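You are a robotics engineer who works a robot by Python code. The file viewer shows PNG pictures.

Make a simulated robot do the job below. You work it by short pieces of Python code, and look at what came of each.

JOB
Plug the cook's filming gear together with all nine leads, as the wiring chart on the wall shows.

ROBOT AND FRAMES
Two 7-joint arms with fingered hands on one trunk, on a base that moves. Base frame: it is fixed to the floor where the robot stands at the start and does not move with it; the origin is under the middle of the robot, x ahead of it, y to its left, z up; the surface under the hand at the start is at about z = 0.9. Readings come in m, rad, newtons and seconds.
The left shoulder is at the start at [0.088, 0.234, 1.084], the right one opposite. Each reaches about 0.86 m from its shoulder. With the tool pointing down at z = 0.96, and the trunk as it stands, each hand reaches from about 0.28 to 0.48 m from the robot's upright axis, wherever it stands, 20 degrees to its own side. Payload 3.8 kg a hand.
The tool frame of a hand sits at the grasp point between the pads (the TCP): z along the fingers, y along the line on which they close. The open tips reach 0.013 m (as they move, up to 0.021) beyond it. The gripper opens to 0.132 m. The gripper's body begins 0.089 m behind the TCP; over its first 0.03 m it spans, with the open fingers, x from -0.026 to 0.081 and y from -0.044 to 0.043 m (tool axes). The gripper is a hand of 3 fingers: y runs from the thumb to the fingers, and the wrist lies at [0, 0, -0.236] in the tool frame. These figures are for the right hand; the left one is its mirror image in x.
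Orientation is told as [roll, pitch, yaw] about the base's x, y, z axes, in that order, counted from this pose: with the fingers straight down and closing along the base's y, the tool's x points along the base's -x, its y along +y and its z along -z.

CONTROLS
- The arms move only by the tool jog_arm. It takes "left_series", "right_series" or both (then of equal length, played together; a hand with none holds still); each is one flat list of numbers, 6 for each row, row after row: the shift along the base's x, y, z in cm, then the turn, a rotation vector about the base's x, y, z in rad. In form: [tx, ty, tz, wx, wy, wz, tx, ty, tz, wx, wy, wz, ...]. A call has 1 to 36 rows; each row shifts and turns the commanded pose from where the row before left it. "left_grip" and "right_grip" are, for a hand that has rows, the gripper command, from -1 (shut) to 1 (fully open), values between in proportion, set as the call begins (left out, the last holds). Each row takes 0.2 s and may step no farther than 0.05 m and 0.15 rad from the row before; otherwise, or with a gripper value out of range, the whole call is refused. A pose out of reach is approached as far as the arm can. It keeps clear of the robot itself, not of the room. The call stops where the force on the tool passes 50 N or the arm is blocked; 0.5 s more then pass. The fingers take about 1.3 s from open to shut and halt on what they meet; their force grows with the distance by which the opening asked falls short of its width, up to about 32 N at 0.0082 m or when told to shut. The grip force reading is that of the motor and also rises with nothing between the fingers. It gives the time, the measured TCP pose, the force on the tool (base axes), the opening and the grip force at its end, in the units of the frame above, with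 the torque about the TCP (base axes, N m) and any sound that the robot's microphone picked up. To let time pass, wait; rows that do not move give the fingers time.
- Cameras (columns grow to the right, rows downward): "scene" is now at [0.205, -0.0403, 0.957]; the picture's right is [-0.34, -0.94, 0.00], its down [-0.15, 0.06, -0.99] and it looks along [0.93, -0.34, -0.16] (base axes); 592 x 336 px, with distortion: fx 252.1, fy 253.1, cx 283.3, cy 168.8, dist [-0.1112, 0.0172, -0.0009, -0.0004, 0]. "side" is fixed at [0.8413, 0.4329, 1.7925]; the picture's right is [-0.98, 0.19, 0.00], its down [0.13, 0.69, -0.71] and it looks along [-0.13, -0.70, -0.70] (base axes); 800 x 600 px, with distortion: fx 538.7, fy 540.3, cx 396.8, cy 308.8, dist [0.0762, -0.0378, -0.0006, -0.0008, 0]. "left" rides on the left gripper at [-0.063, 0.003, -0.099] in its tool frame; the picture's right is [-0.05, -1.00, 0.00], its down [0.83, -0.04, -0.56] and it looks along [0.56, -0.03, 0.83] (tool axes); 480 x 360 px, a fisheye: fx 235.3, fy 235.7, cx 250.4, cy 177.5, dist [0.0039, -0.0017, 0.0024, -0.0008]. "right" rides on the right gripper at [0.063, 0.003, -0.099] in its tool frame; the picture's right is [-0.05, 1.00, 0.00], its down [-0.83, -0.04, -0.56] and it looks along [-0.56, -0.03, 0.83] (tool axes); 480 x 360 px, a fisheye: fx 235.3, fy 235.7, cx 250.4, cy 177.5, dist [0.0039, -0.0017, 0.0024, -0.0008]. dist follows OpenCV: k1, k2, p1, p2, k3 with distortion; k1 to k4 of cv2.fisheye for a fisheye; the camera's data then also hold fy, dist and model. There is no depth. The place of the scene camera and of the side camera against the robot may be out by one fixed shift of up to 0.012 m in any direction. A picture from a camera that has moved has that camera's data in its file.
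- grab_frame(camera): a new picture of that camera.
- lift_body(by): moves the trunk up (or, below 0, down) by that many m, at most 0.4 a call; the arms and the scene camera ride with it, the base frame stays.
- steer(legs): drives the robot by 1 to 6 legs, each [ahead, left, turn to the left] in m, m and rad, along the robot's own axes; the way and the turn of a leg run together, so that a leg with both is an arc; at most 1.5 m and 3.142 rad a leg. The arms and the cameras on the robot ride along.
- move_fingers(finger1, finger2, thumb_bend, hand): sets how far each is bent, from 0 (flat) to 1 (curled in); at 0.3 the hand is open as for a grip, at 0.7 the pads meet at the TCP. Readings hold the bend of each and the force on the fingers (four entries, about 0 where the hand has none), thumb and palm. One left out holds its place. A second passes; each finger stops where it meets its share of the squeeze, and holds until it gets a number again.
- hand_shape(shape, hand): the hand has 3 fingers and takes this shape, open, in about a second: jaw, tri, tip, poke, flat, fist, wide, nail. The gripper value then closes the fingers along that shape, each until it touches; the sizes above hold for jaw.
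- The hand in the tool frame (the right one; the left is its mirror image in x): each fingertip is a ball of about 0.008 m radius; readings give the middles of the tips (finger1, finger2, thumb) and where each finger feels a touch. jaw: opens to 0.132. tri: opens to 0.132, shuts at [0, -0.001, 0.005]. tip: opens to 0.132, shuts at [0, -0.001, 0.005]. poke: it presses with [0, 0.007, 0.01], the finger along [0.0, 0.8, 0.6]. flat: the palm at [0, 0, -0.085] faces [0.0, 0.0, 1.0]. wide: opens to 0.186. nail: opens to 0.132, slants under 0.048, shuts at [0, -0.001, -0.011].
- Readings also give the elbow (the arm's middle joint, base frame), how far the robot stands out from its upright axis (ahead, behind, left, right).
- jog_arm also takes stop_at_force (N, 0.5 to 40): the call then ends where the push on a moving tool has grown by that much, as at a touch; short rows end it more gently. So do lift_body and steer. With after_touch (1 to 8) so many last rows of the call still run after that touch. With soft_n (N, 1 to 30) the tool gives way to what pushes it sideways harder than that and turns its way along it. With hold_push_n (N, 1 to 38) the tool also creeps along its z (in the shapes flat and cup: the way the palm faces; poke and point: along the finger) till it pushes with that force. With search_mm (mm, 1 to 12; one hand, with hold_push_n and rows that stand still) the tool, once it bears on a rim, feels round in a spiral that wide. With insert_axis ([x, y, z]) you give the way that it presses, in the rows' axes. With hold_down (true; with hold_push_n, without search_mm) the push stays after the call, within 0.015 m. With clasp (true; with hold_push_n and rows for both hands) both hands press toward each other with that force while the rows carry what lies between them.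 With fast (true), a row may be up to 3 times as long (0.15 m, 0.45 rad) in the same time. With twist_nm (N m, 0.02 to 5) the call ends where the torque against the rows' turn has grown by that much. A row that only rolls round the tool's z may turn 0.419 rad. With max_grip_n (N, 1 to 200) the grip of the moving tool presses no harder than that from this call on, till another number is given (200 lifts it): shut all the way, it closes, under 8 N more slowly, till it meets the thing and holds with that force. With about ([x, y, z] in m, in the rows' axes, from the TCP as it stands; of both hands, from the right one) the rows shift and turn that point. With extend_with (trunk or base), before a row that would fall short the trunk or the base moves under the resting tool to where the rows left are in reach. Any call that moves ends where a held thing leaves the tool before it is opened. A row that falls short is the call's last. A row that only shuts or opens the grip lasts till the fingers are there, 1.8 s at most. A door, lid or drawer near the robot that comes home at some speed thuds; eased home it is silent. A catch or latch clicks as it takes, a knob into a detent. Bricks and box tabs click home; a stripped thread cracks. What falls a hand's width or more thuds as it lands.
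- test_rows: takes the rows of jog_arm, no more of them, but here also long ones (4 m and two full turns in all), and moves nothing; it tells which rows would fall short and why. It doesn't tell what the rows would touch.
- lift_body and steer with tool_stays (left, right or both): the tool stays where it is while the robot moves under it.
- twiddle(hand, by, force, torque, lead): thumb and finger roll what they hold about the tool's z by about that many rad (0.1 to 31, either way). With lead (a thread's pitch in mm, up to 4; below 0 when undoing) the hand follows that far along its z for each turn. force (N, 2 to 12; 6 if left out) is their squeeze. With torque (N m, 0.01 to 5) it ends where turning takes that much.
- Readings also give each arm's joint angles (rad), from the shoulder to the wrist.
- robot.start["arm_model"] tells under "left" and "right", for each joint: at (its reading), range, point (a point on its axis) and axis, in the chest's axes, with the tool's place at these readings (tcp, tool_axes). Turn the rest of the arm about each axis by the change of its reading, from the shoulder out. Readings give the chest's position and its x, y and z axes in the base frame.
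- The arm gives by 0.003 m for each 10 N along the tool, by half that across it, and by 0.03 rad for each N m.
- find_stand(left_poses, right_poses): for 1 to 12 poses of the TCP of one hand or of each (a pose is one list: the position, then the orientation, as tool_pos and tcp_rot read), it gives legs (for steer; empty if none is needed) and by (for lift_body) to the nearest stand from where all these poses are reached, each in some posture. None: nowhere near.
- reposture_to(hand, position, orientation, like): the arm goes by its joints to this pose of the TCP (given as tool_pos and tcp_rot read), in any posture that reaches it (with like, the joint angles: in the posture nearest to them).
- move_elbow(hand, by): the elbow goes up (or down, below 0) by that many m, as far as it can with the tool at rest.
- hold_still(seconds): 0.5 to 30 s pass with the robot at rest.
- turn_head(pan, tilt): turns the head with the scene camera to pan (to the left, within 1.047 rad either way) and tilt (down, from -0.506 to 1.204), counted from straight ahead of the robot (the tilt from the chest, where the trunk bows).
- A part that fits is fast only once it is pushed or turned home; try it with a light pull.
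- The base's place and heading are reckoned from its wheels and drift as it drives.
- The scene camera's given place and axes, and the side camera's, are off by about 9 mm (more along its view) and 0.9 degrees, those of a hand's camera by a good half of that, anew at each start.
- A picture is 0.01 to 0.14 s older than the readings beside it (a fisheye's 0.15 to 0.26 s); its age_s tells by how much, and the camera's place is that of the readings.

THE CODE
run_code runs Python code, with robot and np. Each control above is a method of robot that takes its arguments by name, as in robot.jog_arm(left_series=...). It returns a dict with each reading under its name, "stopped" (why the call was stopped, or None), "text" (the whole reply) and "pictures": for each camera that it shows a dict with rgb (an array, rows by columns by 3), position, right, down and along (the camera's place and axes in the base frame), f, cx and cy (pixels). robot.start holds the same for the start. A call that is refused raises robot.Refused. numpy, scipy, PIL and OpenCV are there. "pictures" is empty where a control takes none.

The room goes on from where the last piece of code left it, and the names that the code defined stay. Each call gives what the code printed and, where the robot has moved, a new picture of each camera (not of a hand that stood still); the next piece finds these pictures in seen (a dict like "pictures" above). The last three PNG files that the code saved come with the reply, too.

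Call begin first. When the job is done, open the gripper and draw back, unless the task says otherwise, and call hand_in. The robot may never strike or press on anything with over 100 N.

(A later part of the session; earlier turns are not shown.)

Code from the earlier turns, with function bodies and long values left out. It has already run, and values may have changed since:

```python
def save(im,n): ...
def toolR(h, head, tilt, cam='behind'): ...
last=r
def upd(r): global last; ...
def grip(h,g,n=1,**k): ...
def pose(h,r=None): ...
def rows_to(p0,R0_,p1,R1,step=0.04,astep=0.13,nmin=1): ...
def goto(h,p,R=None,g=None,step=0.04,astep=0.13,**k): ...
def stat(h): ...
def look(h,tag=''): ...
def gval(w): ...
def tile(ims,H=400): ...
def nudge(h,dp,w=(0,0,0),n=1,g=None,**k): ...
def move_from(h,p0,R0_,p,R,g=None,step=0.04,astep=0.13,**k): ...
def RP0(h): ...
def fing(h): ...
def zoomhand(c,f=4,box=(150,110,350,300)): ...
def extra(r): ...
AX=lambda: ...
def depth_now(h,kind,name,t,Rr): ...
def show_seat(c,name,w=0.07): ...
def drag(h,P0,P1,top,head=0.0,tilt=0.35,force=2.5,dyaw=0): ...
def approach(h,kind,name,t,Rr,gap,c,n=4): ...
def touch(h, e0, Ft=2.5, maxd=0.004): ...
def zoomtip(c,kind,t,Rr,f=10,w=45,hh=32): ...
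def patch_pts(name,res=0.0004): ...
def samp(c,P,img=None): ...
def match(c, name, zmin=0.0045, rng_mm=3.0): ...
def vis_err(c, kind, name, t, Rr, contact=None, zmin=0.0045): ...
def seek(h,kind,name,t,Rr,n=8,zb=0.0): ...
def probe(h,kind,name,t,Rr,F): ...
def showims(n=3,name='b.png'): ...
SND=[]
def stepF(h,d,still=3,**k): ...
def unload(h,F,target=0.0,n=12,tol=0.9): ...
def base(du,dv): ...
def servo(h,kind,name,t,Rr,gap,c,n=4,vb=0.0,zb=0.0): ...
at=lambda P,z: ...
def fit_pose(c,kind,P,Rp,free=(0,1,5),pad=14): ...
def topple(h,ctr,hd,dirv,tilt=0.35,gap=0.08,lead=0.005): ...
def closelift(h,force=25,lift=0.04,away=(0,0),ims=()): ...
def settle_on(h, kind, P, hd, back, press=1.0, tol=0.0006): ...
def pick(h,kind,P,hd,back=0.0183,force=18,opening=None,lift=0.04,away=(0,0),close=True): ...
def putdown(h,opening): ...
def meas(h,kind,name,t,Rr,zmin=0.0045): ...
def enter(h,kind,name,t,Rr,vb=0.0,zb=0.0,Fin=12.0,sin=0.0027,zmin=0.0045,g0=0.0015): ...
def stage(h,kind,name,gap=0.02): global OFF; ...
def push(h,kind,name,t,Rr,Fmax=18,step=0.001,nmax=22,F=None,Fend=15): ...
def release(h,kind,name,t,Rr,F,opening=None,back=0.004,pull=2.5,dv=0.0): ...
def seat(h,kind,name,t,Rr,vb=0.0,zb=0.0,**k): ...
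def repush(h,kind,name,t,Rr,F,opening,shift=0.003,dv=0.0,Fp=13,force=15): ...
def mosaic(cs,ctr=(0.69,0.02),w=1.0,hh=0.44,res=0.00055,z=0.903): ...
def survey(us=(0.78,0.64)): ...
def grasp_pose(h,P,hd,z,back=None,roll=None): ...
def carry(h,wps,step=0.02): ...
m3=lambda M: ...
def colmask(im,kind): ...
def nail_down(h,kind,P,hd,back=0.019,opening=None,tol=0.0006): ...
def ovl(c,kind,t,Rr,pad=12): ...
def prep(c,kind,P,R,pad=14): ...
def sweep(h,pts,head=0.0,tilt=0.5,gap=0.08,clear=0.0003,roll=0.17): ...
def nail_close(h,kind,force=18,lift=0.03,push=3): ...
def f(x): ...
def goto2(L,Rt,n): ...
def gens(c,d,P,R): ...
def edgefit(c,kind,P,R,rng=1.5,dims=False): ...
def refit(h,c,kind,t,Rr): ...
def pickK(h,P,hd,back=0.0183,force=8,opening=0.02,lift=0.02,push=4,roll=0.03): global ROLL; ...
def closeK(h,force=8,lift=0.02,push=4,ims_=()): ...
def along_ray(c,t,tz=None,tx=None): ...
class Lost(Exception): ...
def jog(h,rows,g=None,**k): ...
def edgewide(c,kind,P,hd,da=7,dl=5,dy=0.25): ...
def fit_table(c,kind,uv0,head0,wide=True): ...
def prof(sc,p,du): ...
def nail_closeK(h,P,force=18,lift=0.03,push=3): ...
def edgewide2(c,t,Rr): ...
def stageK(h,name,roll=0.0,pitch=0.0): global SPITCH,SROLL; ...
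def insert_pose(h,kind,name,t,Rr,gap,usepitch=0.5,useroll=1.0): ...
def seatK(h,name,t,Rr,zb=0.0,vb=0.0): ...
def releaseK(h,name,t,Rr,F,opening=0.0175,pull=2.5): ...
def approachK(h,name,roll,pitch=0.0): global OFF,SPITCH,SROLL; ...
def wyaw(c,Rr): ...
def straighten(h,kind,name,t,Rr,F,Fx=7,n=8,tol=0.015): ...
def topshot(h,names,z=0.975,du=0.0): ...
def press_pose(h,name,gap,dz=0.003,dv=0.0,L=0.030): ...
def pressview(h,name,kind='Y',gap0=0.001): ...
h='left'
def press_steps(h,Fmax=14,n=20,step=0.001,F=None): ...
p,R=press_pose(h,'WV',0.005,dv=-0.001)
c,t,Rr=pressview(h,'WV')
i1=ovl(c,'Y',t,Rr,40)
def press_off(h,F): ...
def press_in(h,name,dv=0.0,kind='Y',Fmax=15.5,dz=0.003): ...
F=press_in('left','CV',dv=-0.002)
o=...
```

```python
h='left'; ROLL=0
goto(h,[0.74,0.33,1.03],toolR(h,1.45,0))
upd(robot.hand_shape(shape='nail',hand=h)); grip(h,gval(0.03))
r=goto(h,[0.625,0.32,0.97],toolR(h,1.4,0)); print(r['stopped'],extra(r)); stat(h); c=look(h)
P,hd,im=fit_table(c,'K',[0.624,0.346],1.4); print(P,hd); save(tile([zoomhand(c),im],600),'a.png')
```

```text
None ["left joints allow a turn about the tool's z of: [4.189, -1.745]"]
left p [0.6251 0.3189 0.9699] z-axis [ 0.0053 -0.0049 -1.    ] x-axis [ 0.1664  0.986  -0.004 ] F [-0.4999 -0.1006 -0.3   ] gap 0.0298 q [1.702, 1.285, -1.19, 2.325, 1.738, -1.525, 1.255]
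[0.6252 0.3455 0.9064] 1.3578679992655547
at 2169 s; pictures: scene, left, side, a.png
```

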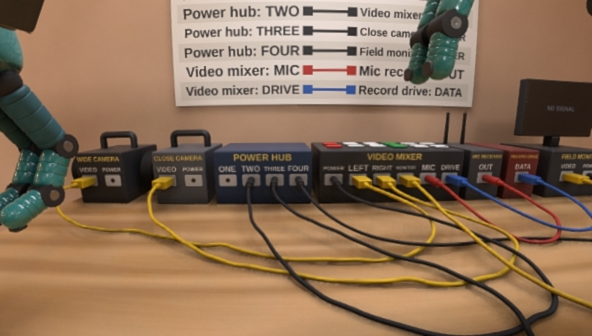

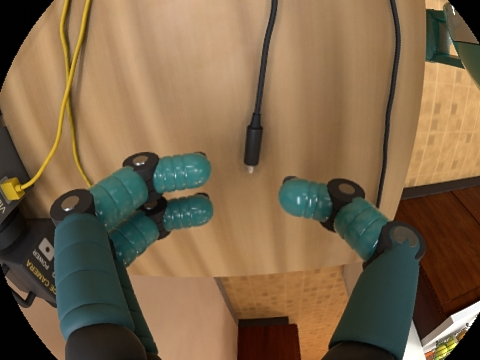

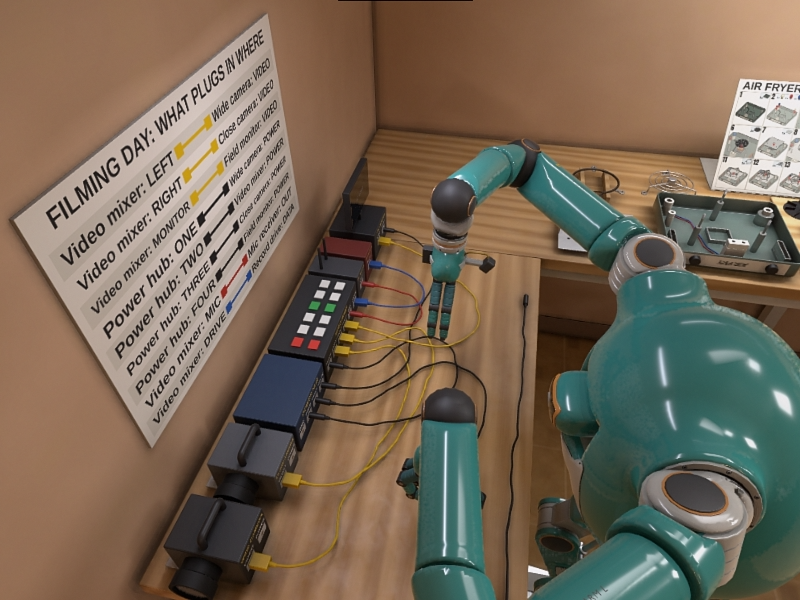

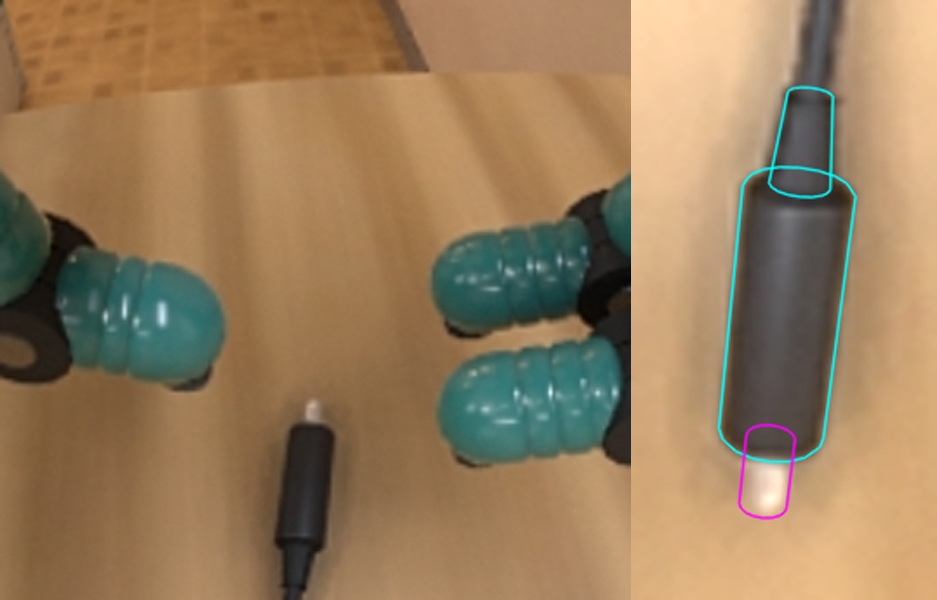

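```python
p,R=grasp_pose(h,P,hd,0.895,0.019); p0,Rc=pose(h)
r=robot.test_rows(left_series=list(np.ravel(rows_to(p0,Rc,p,R,0.02,0.13)))); print(r['text'][:600])
print([j['range'] for j in robot.start['arm_model']['left']['joints']] if 'joints' in robot.start['arm_model']['left'] else robot.start['arm_model']['left'])
```

```text
every row is in reach
left fingertips at the last pose, as now bent (base frame): [[0.713, 0.039, 0.906], [0.726, 0.059, 0.906], [0.681, 0.076, 0.907]]
{'at': [2.11726, 0.61121, -1.05453, 1.47288, -1.45752, 1.85843, -0.21066], 'range': [[-1.15192, 2.96706], [-0.40143, 2.56563], [-2.56563, 2.56563], [0.03491, 2.51327], [-2.86234, 2.86234], [-2.00713, 2.00713], [-3.00197, 3.00197]], 'point': [[0.02, 0.1739, 0.0], [0.0374, 0.2337, 0.0296], [0.1161, 0.2479, 0.0841], [0.2988, 0.2526, 0.2197], [0.3277, 0.1704, 0.2682], [0.3379, -0.0193, 0.3379], [0.3627, -0.0194, 0.2888]], 'axis': [[0.0, -0.9553, -0.2955], [-0.5196, -0.2525, 0.8162], [-0.8134, -0.1463, -0.5631], [0.581, -0.2526, -0.7737], [-0.0507, 0.9376, -0.3441], [0.8727, 0.2091, 0.4411], [-0.4512, 0.0006, 0.8924]], 'slides': [False, False, False, False, False, False, False], 'tcp': [0.4446, -0.0195, 0.127], 'tool_axes': [[-0.8924, 0.0, -0.4512], [0.0003, 1.0, -0.0005], [0.4512, -0.0006, -0.8924]]}
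at 2169 s; pictures: scene, side
```

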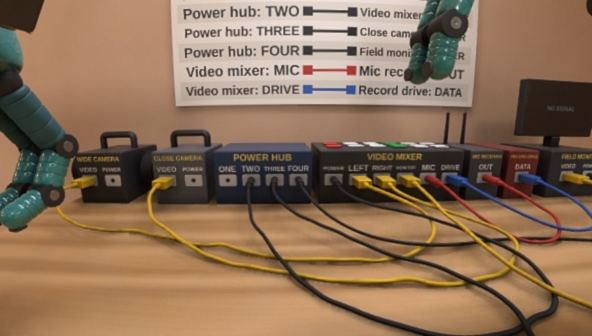

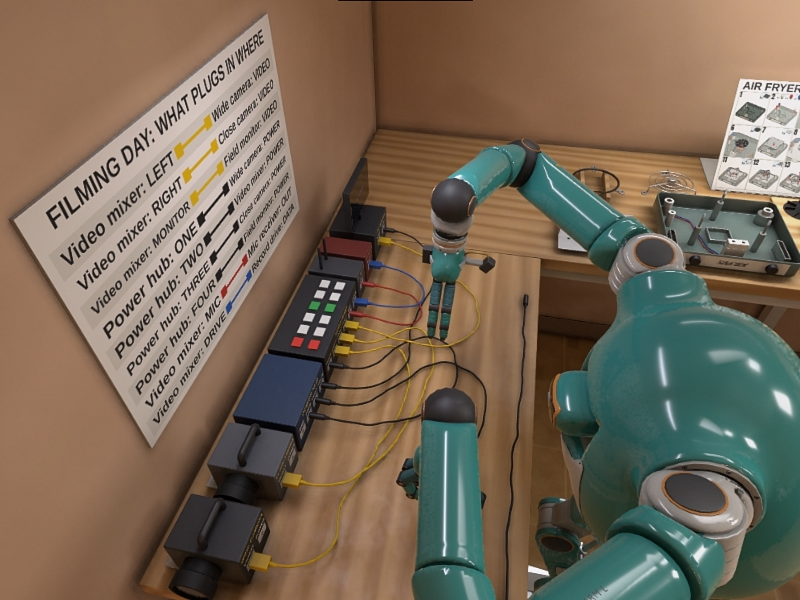

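```python
c,P,hd=nail_down(h,'K',P,hd,back=0.019,opening=0.02); print(P,hd)
```

```text
err [-0.4 -2. ] z 0.9081 Fz 0.6
err [ 0.6 -0.4] z 0.9080 Fz 0.2
STOPPED: stopped in row 10 (left hand): the force on the tool changed by as much as was asked; the commanded pose now lies on the row's line, as far along as the tool got
z 0.8967 t0 [18.8811 -1.1948 -9.657 ] Fz -0.6
left gap 0.0193 gf 0.0 ff [0.2, 0.2, 0.1, 0.0, 0.0, 0.0] tips [[-0.0124, 0.0179, -0.0106], [0.0114, 0.018, -0.0112], [0.0006, -0.0186, -0.0119]] F [ 0.0771 -0.1845 -0.6   ] M [-0.0161 -0.0393  0.    ]
[0.6229 0.3461 0.9064] 1.3606279283037526
at 2178 s; pictures: scene, left, side, a.png
```

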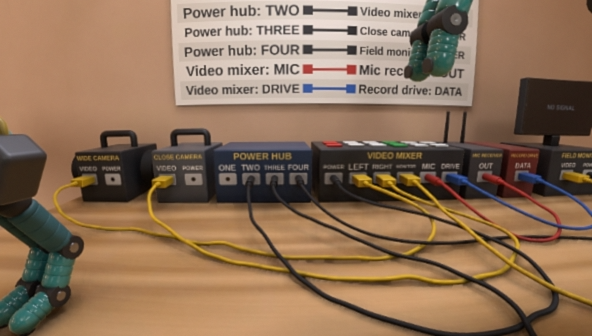

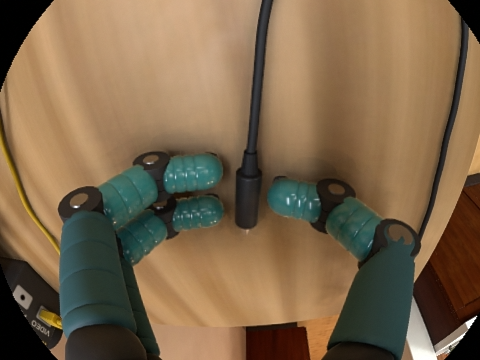

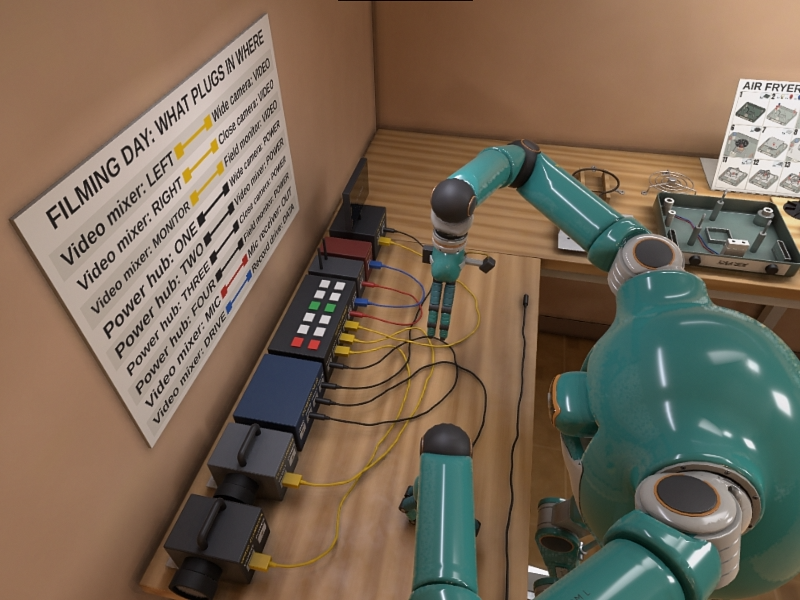

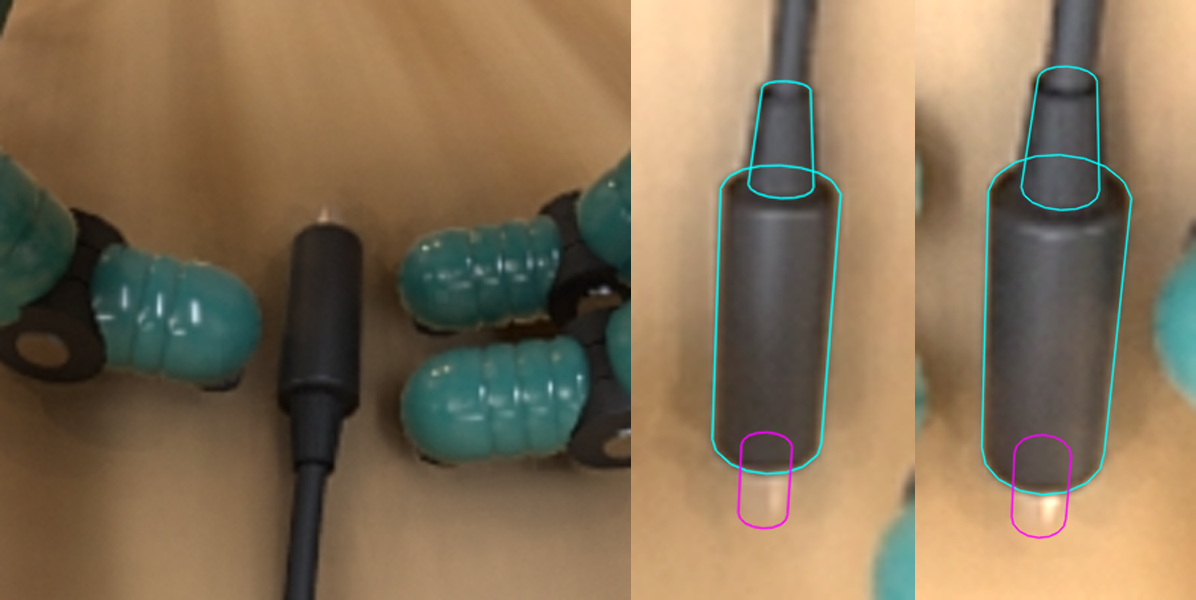

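```python
c=nail_closeK(h,P)
```

```text
z closed 0.8963
left gap 0.0084 gf 4.4 ff [3.3, 2.1, 0.1, 0.1, 4.1, 0.0] tips [[-0.0117, 0.0111, -0.0104], [0.0115, 0.0107, -0.0113], [0.0001, -0.0143, -0.0115]] F [ 0.4545 -0.5687  1.9   ] M [-0.0015 -0.0223  0.03  ]
left gap 0.0063 gf 12.5 ff [6.0, 5.2, 0.0, 0.1, 11.0, 0.0] tips [[-0.012, 0.0093, -0.0114], [0.0121, 0.0101, -0.0109], [-0.0001, -0.013, -0.0112]] F [-0.0151 -0.2231  0.2   ] M [-0.0393  0.0161  0.    ]
t0 [ 19.2  -1.2 -10.1] fit@-8 [21.3 -1.3 -8. ] tz from tx -10.4 yaw 0.023 q 0.55
inhand [20.0922 -1.2688 -9.2192]
at 2184 s; pictures: scene, left, side, a.png
```

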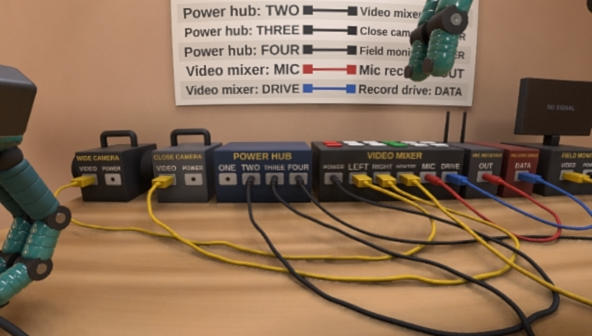

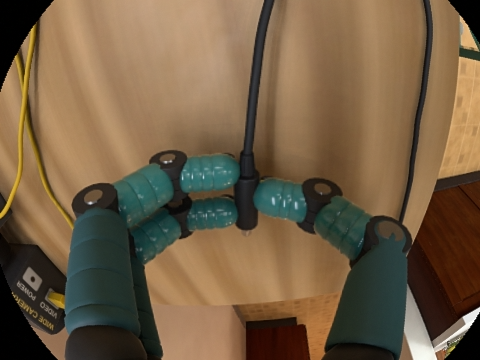

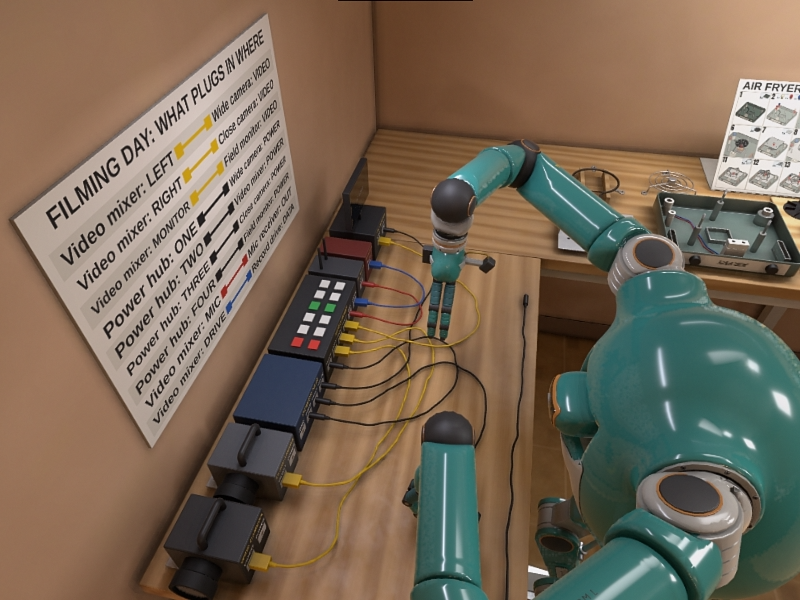

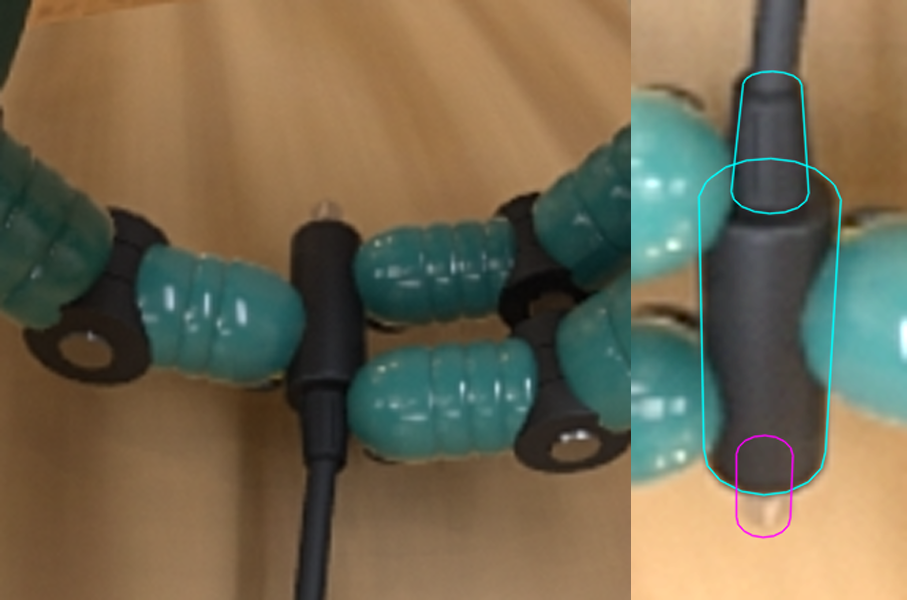

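```python
carry(h,[(0.63,0.31,0.975,1.3),(0.72,0.28,0.985,0.6),(0.80,0.28,0.985,0.05)]); fing(h)
t,Rr=approachK(h,'CP',0.27)
```

```text
left p [0.7984 0.28   0.9856] z-axis [ 0.005  -0.0007 -1.    ] x-axis [0.9987 0.0514 0.005 ] F [ 0.6156 -0.1762 -0.4   ] gap 0.0061 q [1.765, 0.927, -1.185, 1.571, 1.656, -1.66, -0.487]
left gap 0.0061 gf 12.7 ff [5.4, 4.6, 0.1, 0.0, 10.1, 0.0] tips [[-0.012, 0.0093, -0.0114], [0.0121, 0.0101, -0.0109], [-0.0001, -0.013, -0.0112]] F [ 0.6156 -0.1762 -0.4   ] M [ 0.0277  0.0116 -0.01  ]
seen ['WP', 'CP'] off [-1.783  -0.6     0.2999] rot [-0.348  -0.1458  3.4422] res 0.10916837561771332
before [19.4 -1.1 -9.2] yaw 0.032 q 0.53
seen ['WP', 'CP'] off [-2.163  -0.7864 -0.3118] rot [-0.7052  0.117   1.3632] res 0.08808836631021677
inhand [19.1974 -1.1316 -9.2192] [0.     0.     0.0358]
servo err [-21.05  -0.4   -1.66] q 0.97
servo err [-5.29  0.77  0.08] q 0.94
e [-4.9  1.3  0.2] s -4.6 q 0.94 qk 0.45 [ 0.5 -0.3 -0. ]
left gap 0.0057 gf 12.6 ff [6.0, 4.3, 0.0, 0.0, 9.8, 0.0] tips [[-0.012, 0.0093, -0.0114], [0.0121, 0.0101, -0.0109], [-0.0001, -0.013, -0.0112]] F [ 0.6391 -0.4915 -0.2   ] M [0.0277 0.0116 0.03  ]
at 2193 s; pictures: scene, left, side, a.png
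```

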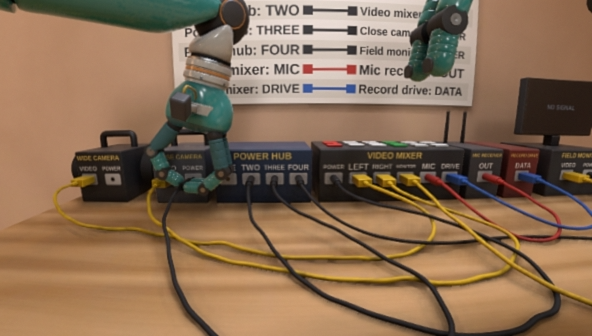

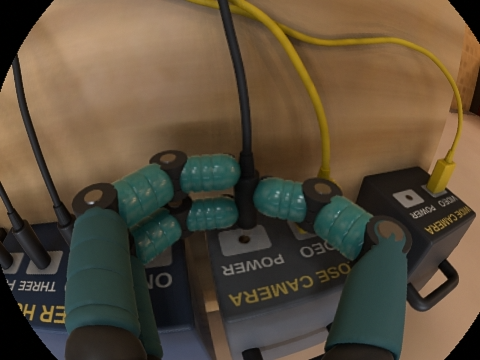

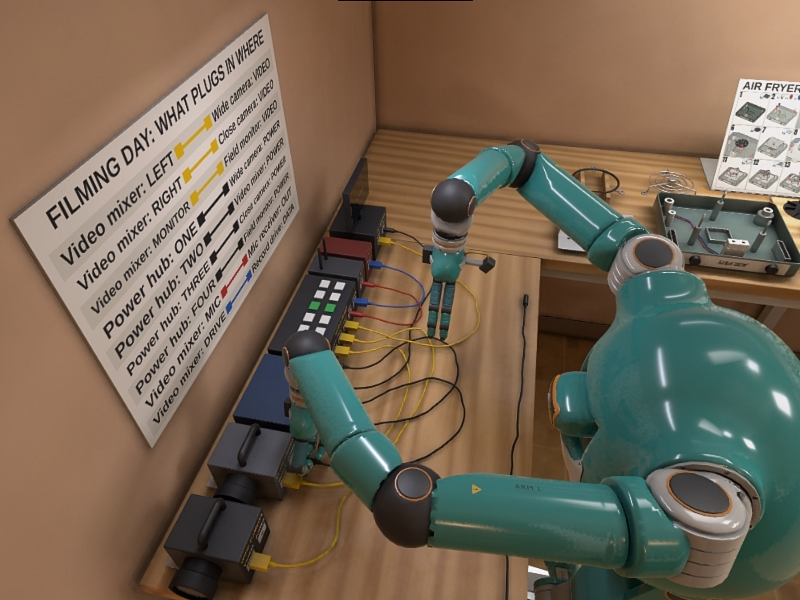

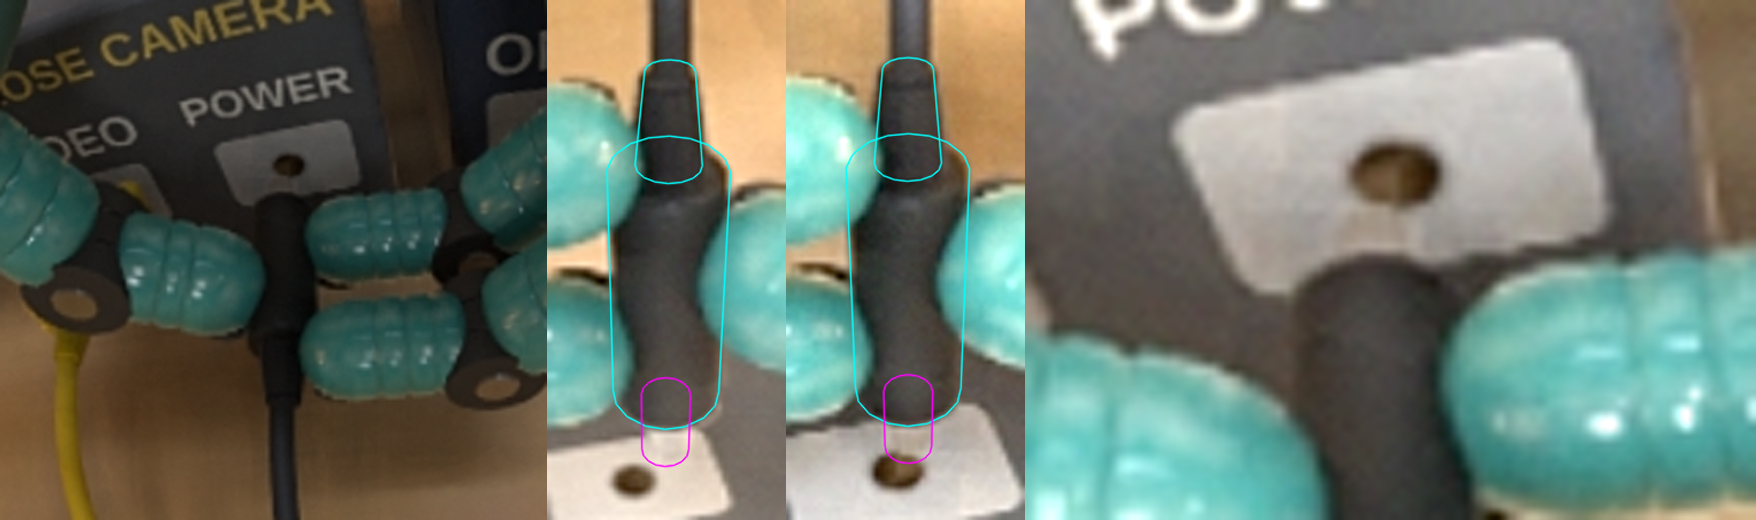

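```python
t2,Rr2,F=seatK(h,'CP',t,Rr,vb=-0.0001,zb=0.0005)
```

```text
free F [-0.4  0.   0.1] e [-4.8  1.1  0.1] s -4.6 q 0.94 slip [ 0.5 -0.2] yaw 0.04
free F [0.  0.1 0.2] e [-1.5  1.5 -0.5] s -2.1 q 0.93 slip [ 0.5 -0.3] yaw 0.04
free F [ 0.3 -0.  -0.1] e [-1.9  0.3  1.2] s -0.3 q 0.93 slip [ 0.5 -0.4] yaw 0.05
free F [-0.2  0.4 -0.4] e [-1.1  0.3  0.5] s -0.4 q 0.93 slip [ 0.5 -0.4] yaw 0.05
cont F [-0.2 -0.5 -0.2] e [-1.5  0.3  0.4] s -0.9 q 0.93 slip [-0.1 -0.2] yaw 0.04
cont F [-0.7 -0.7 -0.2] e [-1.6 -0.8  2. ] s 0.9 q 0.92 slip [-0.6 -0.2] yaw 0.04
cont F [-1.8 -1.3 -0.8] e [-0.7 -0.6  1.9] s 1.6 q 0.92 slip [-0.3  0.1] yaw 0.03
cont F [-4.1 -1.  -0.6] e [ 0.1 -0.5  1.7] s 2.2 q 0.90 slip [-0.4 -0.1] yaw 0.04
cont F [-4.6 -0.7 -0.6] e [ 0.7 -0.5  1.5] s 2.6 q 0.90 slip [-0.4 -0.2] yaw 0.04
cont F [-5.8 -1.3 -0.3] e [ 2.6 -0.2  0.6] s 3.4 q 0.89 slip [-0.3 -0.1] yaw 0.04
cont F [-6.9 -1.  -0. ] e [ 3.4 -0.1  0.1] s 3.6 q 0.88 slip [-0.4 -0.1] yaw 0.04
entered True
left gap 0.0055 gf 17.3 ff [8.6, 7.3, 0.0, 0.0, 12.7, 0.0] tips [[-0.012, 0.0093, -0.0114], [0.0123, 0.0102, -0.012], [0.0005, -0.0117, -0.0126]] F [-7.3455 -0.5781 -0.2   ] M [-0.0138 -0.0708 -0.06  ]
tip [ 2.2 -0.4  1. ] F [-7.1 -1.3  0.3] M [ 0.   -0.06 -0.04] ff [9.2, 8.0] 13.8
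tip [ 2.  -1.   1.4] F [-8.  -1.8 -0.2] M [ 0.   -0.06 -0.01] ff [9.4, 8.2] 13.9
tip [ 4.4 -1.5  1.9] F [-9.8  0.   0.1] M [ 0.   -0.06  0.01] ff [10.2, 6.7] 14.8
tip [ 4.5 -1.4  1.8] F [-11.1  -0.    0.2] M [ 0.03 -0.09  0.01] ff [10.4, 7.1] 14.6
tip [ 6.8 -1.   0.4] F [-9.6  0.4  0.7] M [-0.01 -0.08 -0.01] ff [10.1, 7.0] 14.9
    ['heard: snap']
tip [ 7.8 -0.1  0.8] F [-9.3  0.4  0.6] M [ 0.02 -0.09  0.  ] ff [10.0, 6.9] 15.1
tip [ 8.4 -0.1  0.8] F [-10.    0.2   0.1] M [-0.03 -0.09 -0.03] ff [10.2, 6.9] 15.0
tip [ 8.2 -1.2  1.2] F [-11.2  -0.6  -0.7] M [-0.04 -0.09 -0.06] ff [10.0, 7.9] 14.1
tip [ 8.5 -1.3  1.3] F [-13.7   0.1  -1. ] M [ 0.   -0.13 -0.05] ff [10.0, 7.9] 14.4
after: e [ 8.2 -0.4  1. ] s 9.3 q 0.89 qk 0.53 [-1.6 -0.2 -0. ] ['heard: snap']
left gap 0.005 gf 20.2 ff [10.0, 7.9, 0.0, 0.1, 14.4, 0.0] tips [[-0.012, 0.0093, -0.0114], [0.0116, 0.01, -0.0098], [0.0005, -0.0117, -0.0126]] F [-13.515   -0.3394  -1.5   ] M [ 0.007  -0.0946 -0.07  ]
at 2215 s; pictures: scene, left, side, b.png, a.png
```

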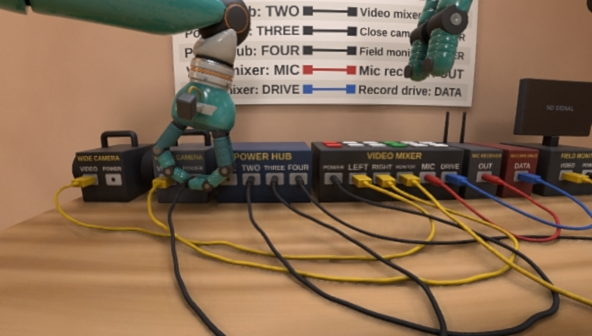

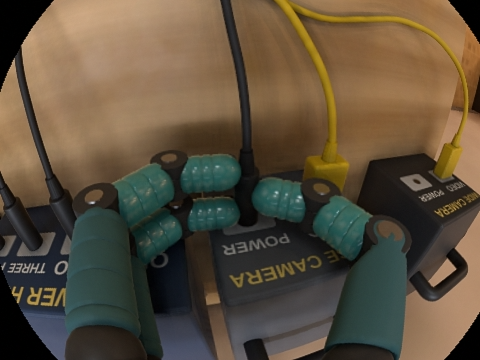

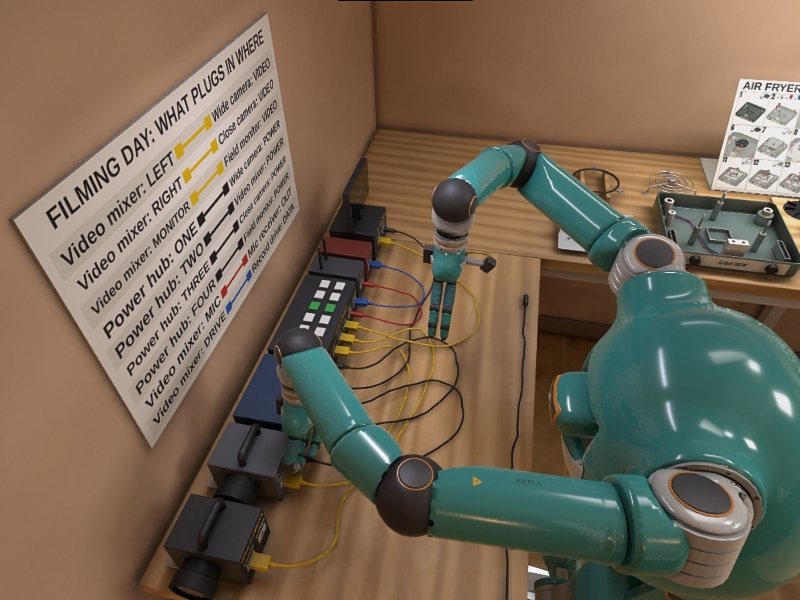

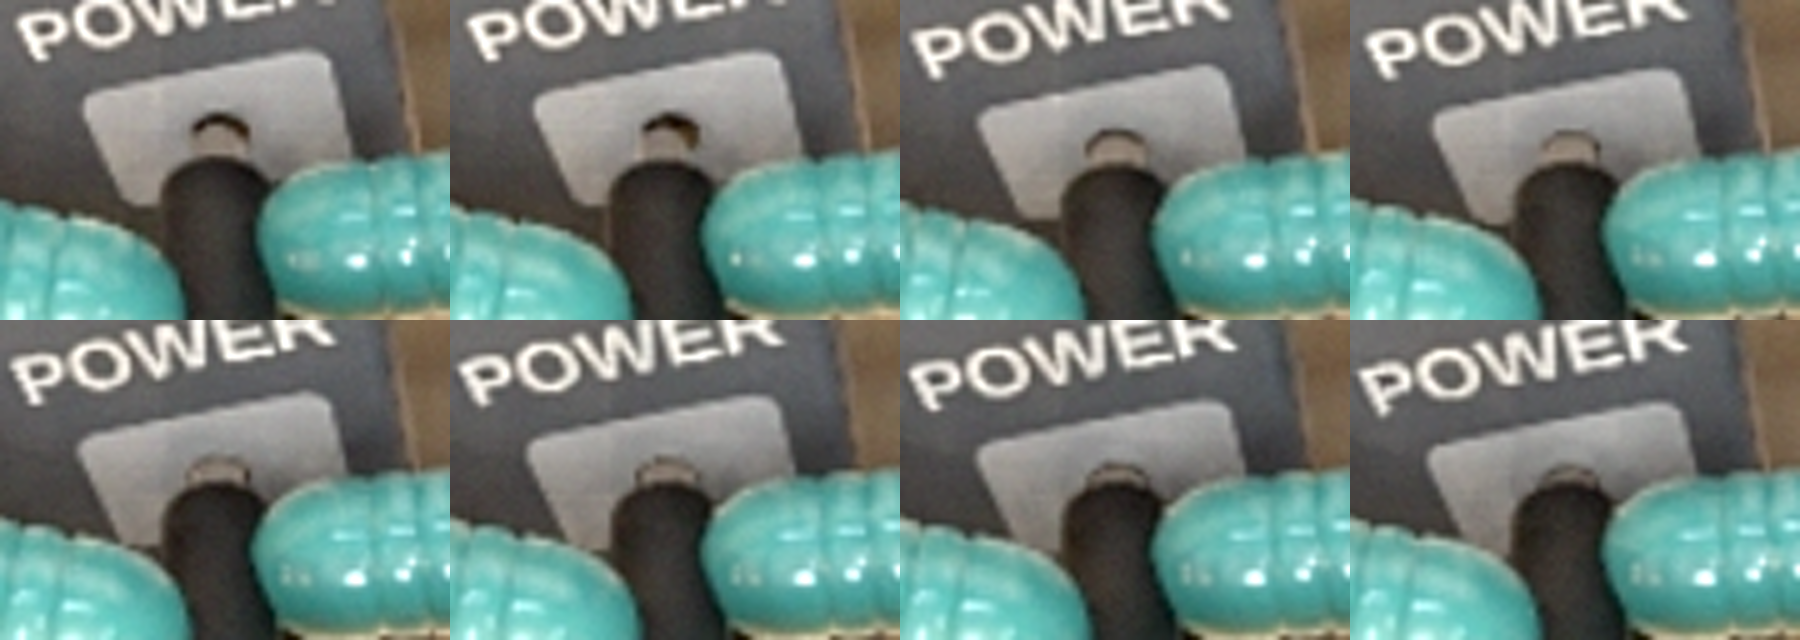

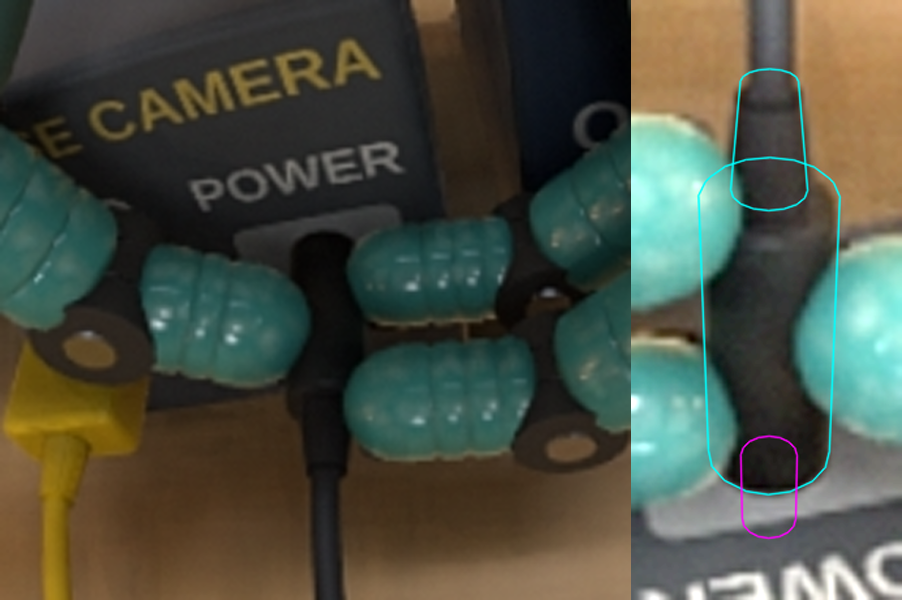

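```python
im=releaseK(h,'CP',t2,Rr2,F,opening=0.02); save(tile([im],600),'a.png')
```

```text
unloaded F [3.1 0.9 0.5]
pulled: s 9.3
unloaded F [ 0.7  0.2 -0. ]
left gap 0.0174 gf 0.0 ff [0.1, 0.0, 0.0, 0.0, 0.0, 0.0] tips [[-0.0122, 0.0184, -0.0097], [0.0121, 0.0181, -0.0096], [-0.0003, -0.0186, -0.0125]] F [ 0.0923  0.0386 -0.3   ] M [-0.0208  0.0238  0.04  ]
released: e [ 6.8 -0.3  1.9] s 9.0 q 0.92
at 2230 s; pictures: scene, left, side, a.png
```

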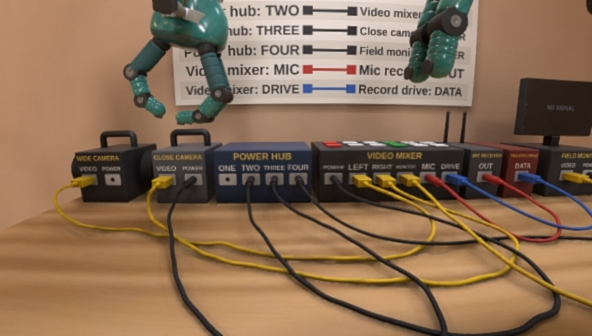

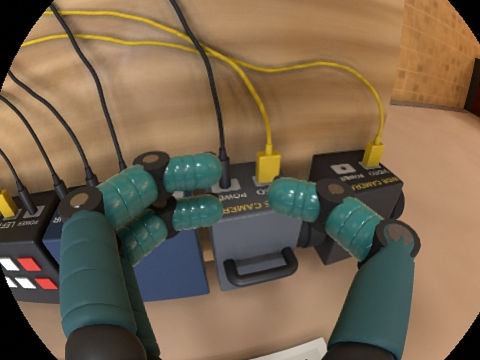

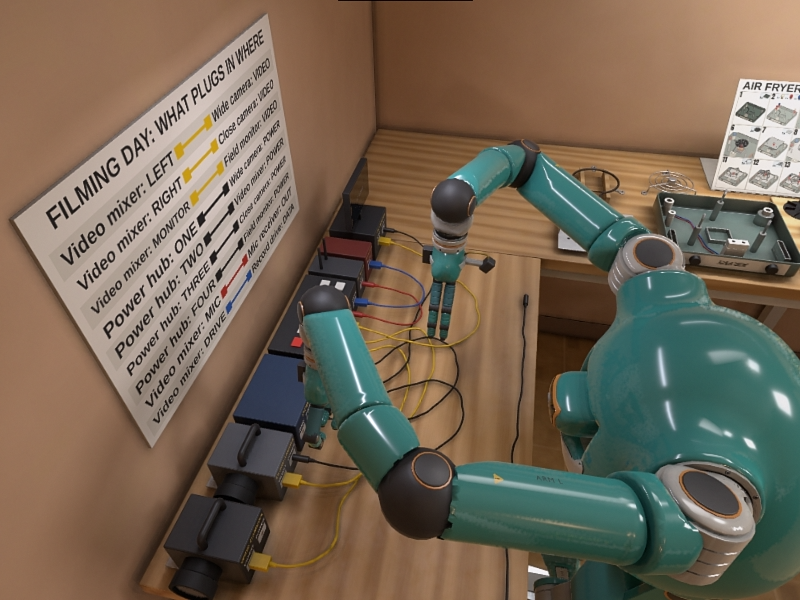

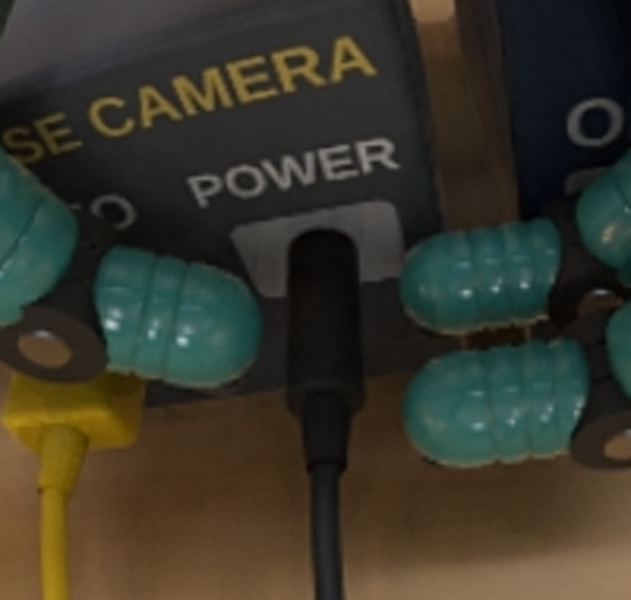

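```python
goto('left',[0.68,0.42,1.05],toolR('left',0.3,0)); stat('right')
b=base(0,-0.18); stat('left'); stat('right')
h='left'
goto(h,[0.62,0.44,1.03],toolR(h,1.0,0),g=gval(0.03)); r=goto(h,[0.505,0.455,0.98],toolR(h,np.pi/2,0)); print(r['stopped'],extra(r)); stat(h); c=look(h)
P,hd,im=fit_table(c,'K',[0.503,0.475],np.pi/2); print(P,hd); save(tile([zoomhand(c),im],600),'a.png')
```

```text
right p [ 0.6772 -0.0241  1.0694] z-axis [ 0.006  0.004 -1.   ] x-axis [-1.     0.003 -0.006] F [0.5687 0.4545 0.3   ] gap 0.1305 q [1.808, 1.185, -1.004, 2.026, 1.892, -1.782, -0.257]
base None [ 0.2747 -0.0416  0.    ] -0.392
left p [0.6801 0.2372 1.0506] z-axis [-0.0032  0.0001 -1.    ] x-axis [ 0.9564  0.2921 -0.003 ] F [-0.0386  0.0923 -0.2   ] gap 0.0173 q [1.834, 1.534, -1.216, 2.053, 1.913, -1.649, -0.314]
right p [ 0.6783 -0.2064  1.0696] z-axis [ 0.005  0.002 -1.   ] x-axis [-1.     0.005 -0.005] F [-0.0839 -0.577   0.4   ] gap 0.1305 q [1.808, 1.183, -1.004, 2.026, 1.892, -1.782, -0.257]
None ["left joints allow a turn about the tool's z of: [3.142, -2.967]"]
left p [0.5071 0.457  0.9809] z-axis [ 0.004 -0.    -1.   ] x-axis [0.0012 1.     0.    ] F [-0.2012  0.9998  0.2   ] gap 0.028 q [1.578, 2.428, -1.496, 2.257, 1.874, -1.314, 0.145]
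[0.5029 0.4739 0.9064] 1.5765763089328888
at 2238 s; pictures: scene, right, left, side, a.png
```

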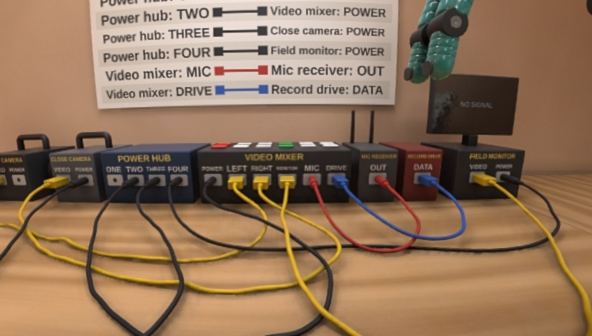

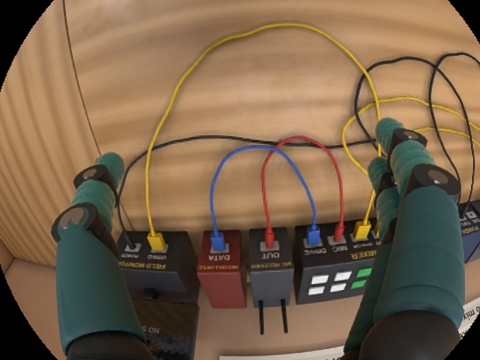

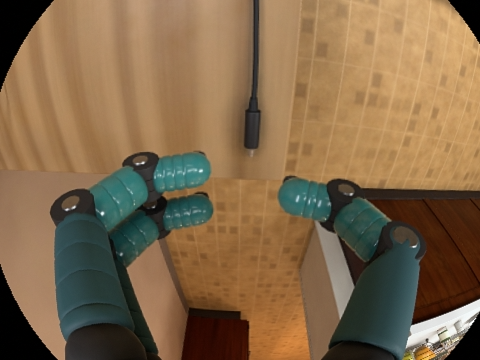

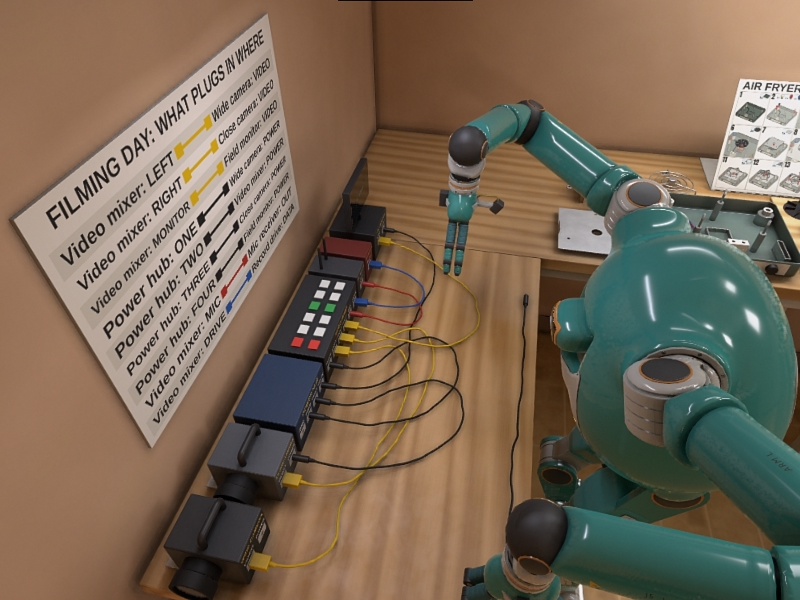

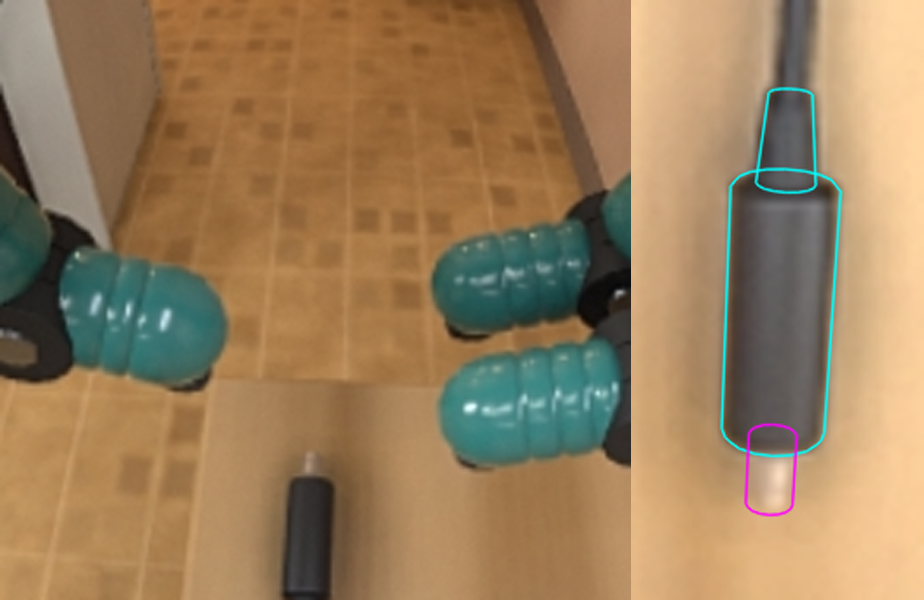

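```python
p,R=grasp_pose(h,P,hd,0.895,0.019); p0,Rc=pose(h)
r=robot.test_rows(left_series=list(np.ravel(rows_to(p0,Rc,p,R,0.02,0.13)))); print(r['text'][:200])
if r['text'].startswith('every row'):
    c,P,hd=nail_down(h,'K',P,hd,back=0.019,opening=0.02); print(P,hd); stat(h)
```

```text
every row is in reach
left fingertips at the last pose, as now bent (base frame): [[0.656, 0.207, 0.905], [0.665, 0.229, 0.905], [0.617, 0.236, 0.907]]
err [-1.1  0.3] z 0.9089 Fz -0.4
err [-0.5 -0.5] z 0.9077 Fz -1.1
STOPPED: stopped in row 10 (left hand): the force on the tool changed by as much as was asked; the commanded pose now lies on the row's line, as far along as the tool got
z 0.8970 t0 [18.8066  1.4787 -9.4178] Fz 0.2
left gap 0.0199 gf 0.1 ff [0.0, 0.1, 0.1, 0.0, 0.4, 0.0] tips [[-0.0115, 0.0184, -0.0104], [0.0119, 0.0176, -0.0107], [0.0001, -0.0192, -0.0121]] F [-0.8538 -0.0318  0.2   ] M [-0.0247  0.033   0.01  ]
[0.5027 0.4734 0.9064] 1.570428806379134
left p [0.5023 0.4546 0.8974] z-axis [ 0.004   0.0001 -1.    ] x-axis [-0.0138  0.9999  0.    ] F [-0.8538 -0.0318  0.2   ] gap 0.0199 q [1.497, 2.332, -1.724, 2.288, 1.686, -1.042, 0.236]
at 2247 s; pictures: scene, left, side, a.png
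```

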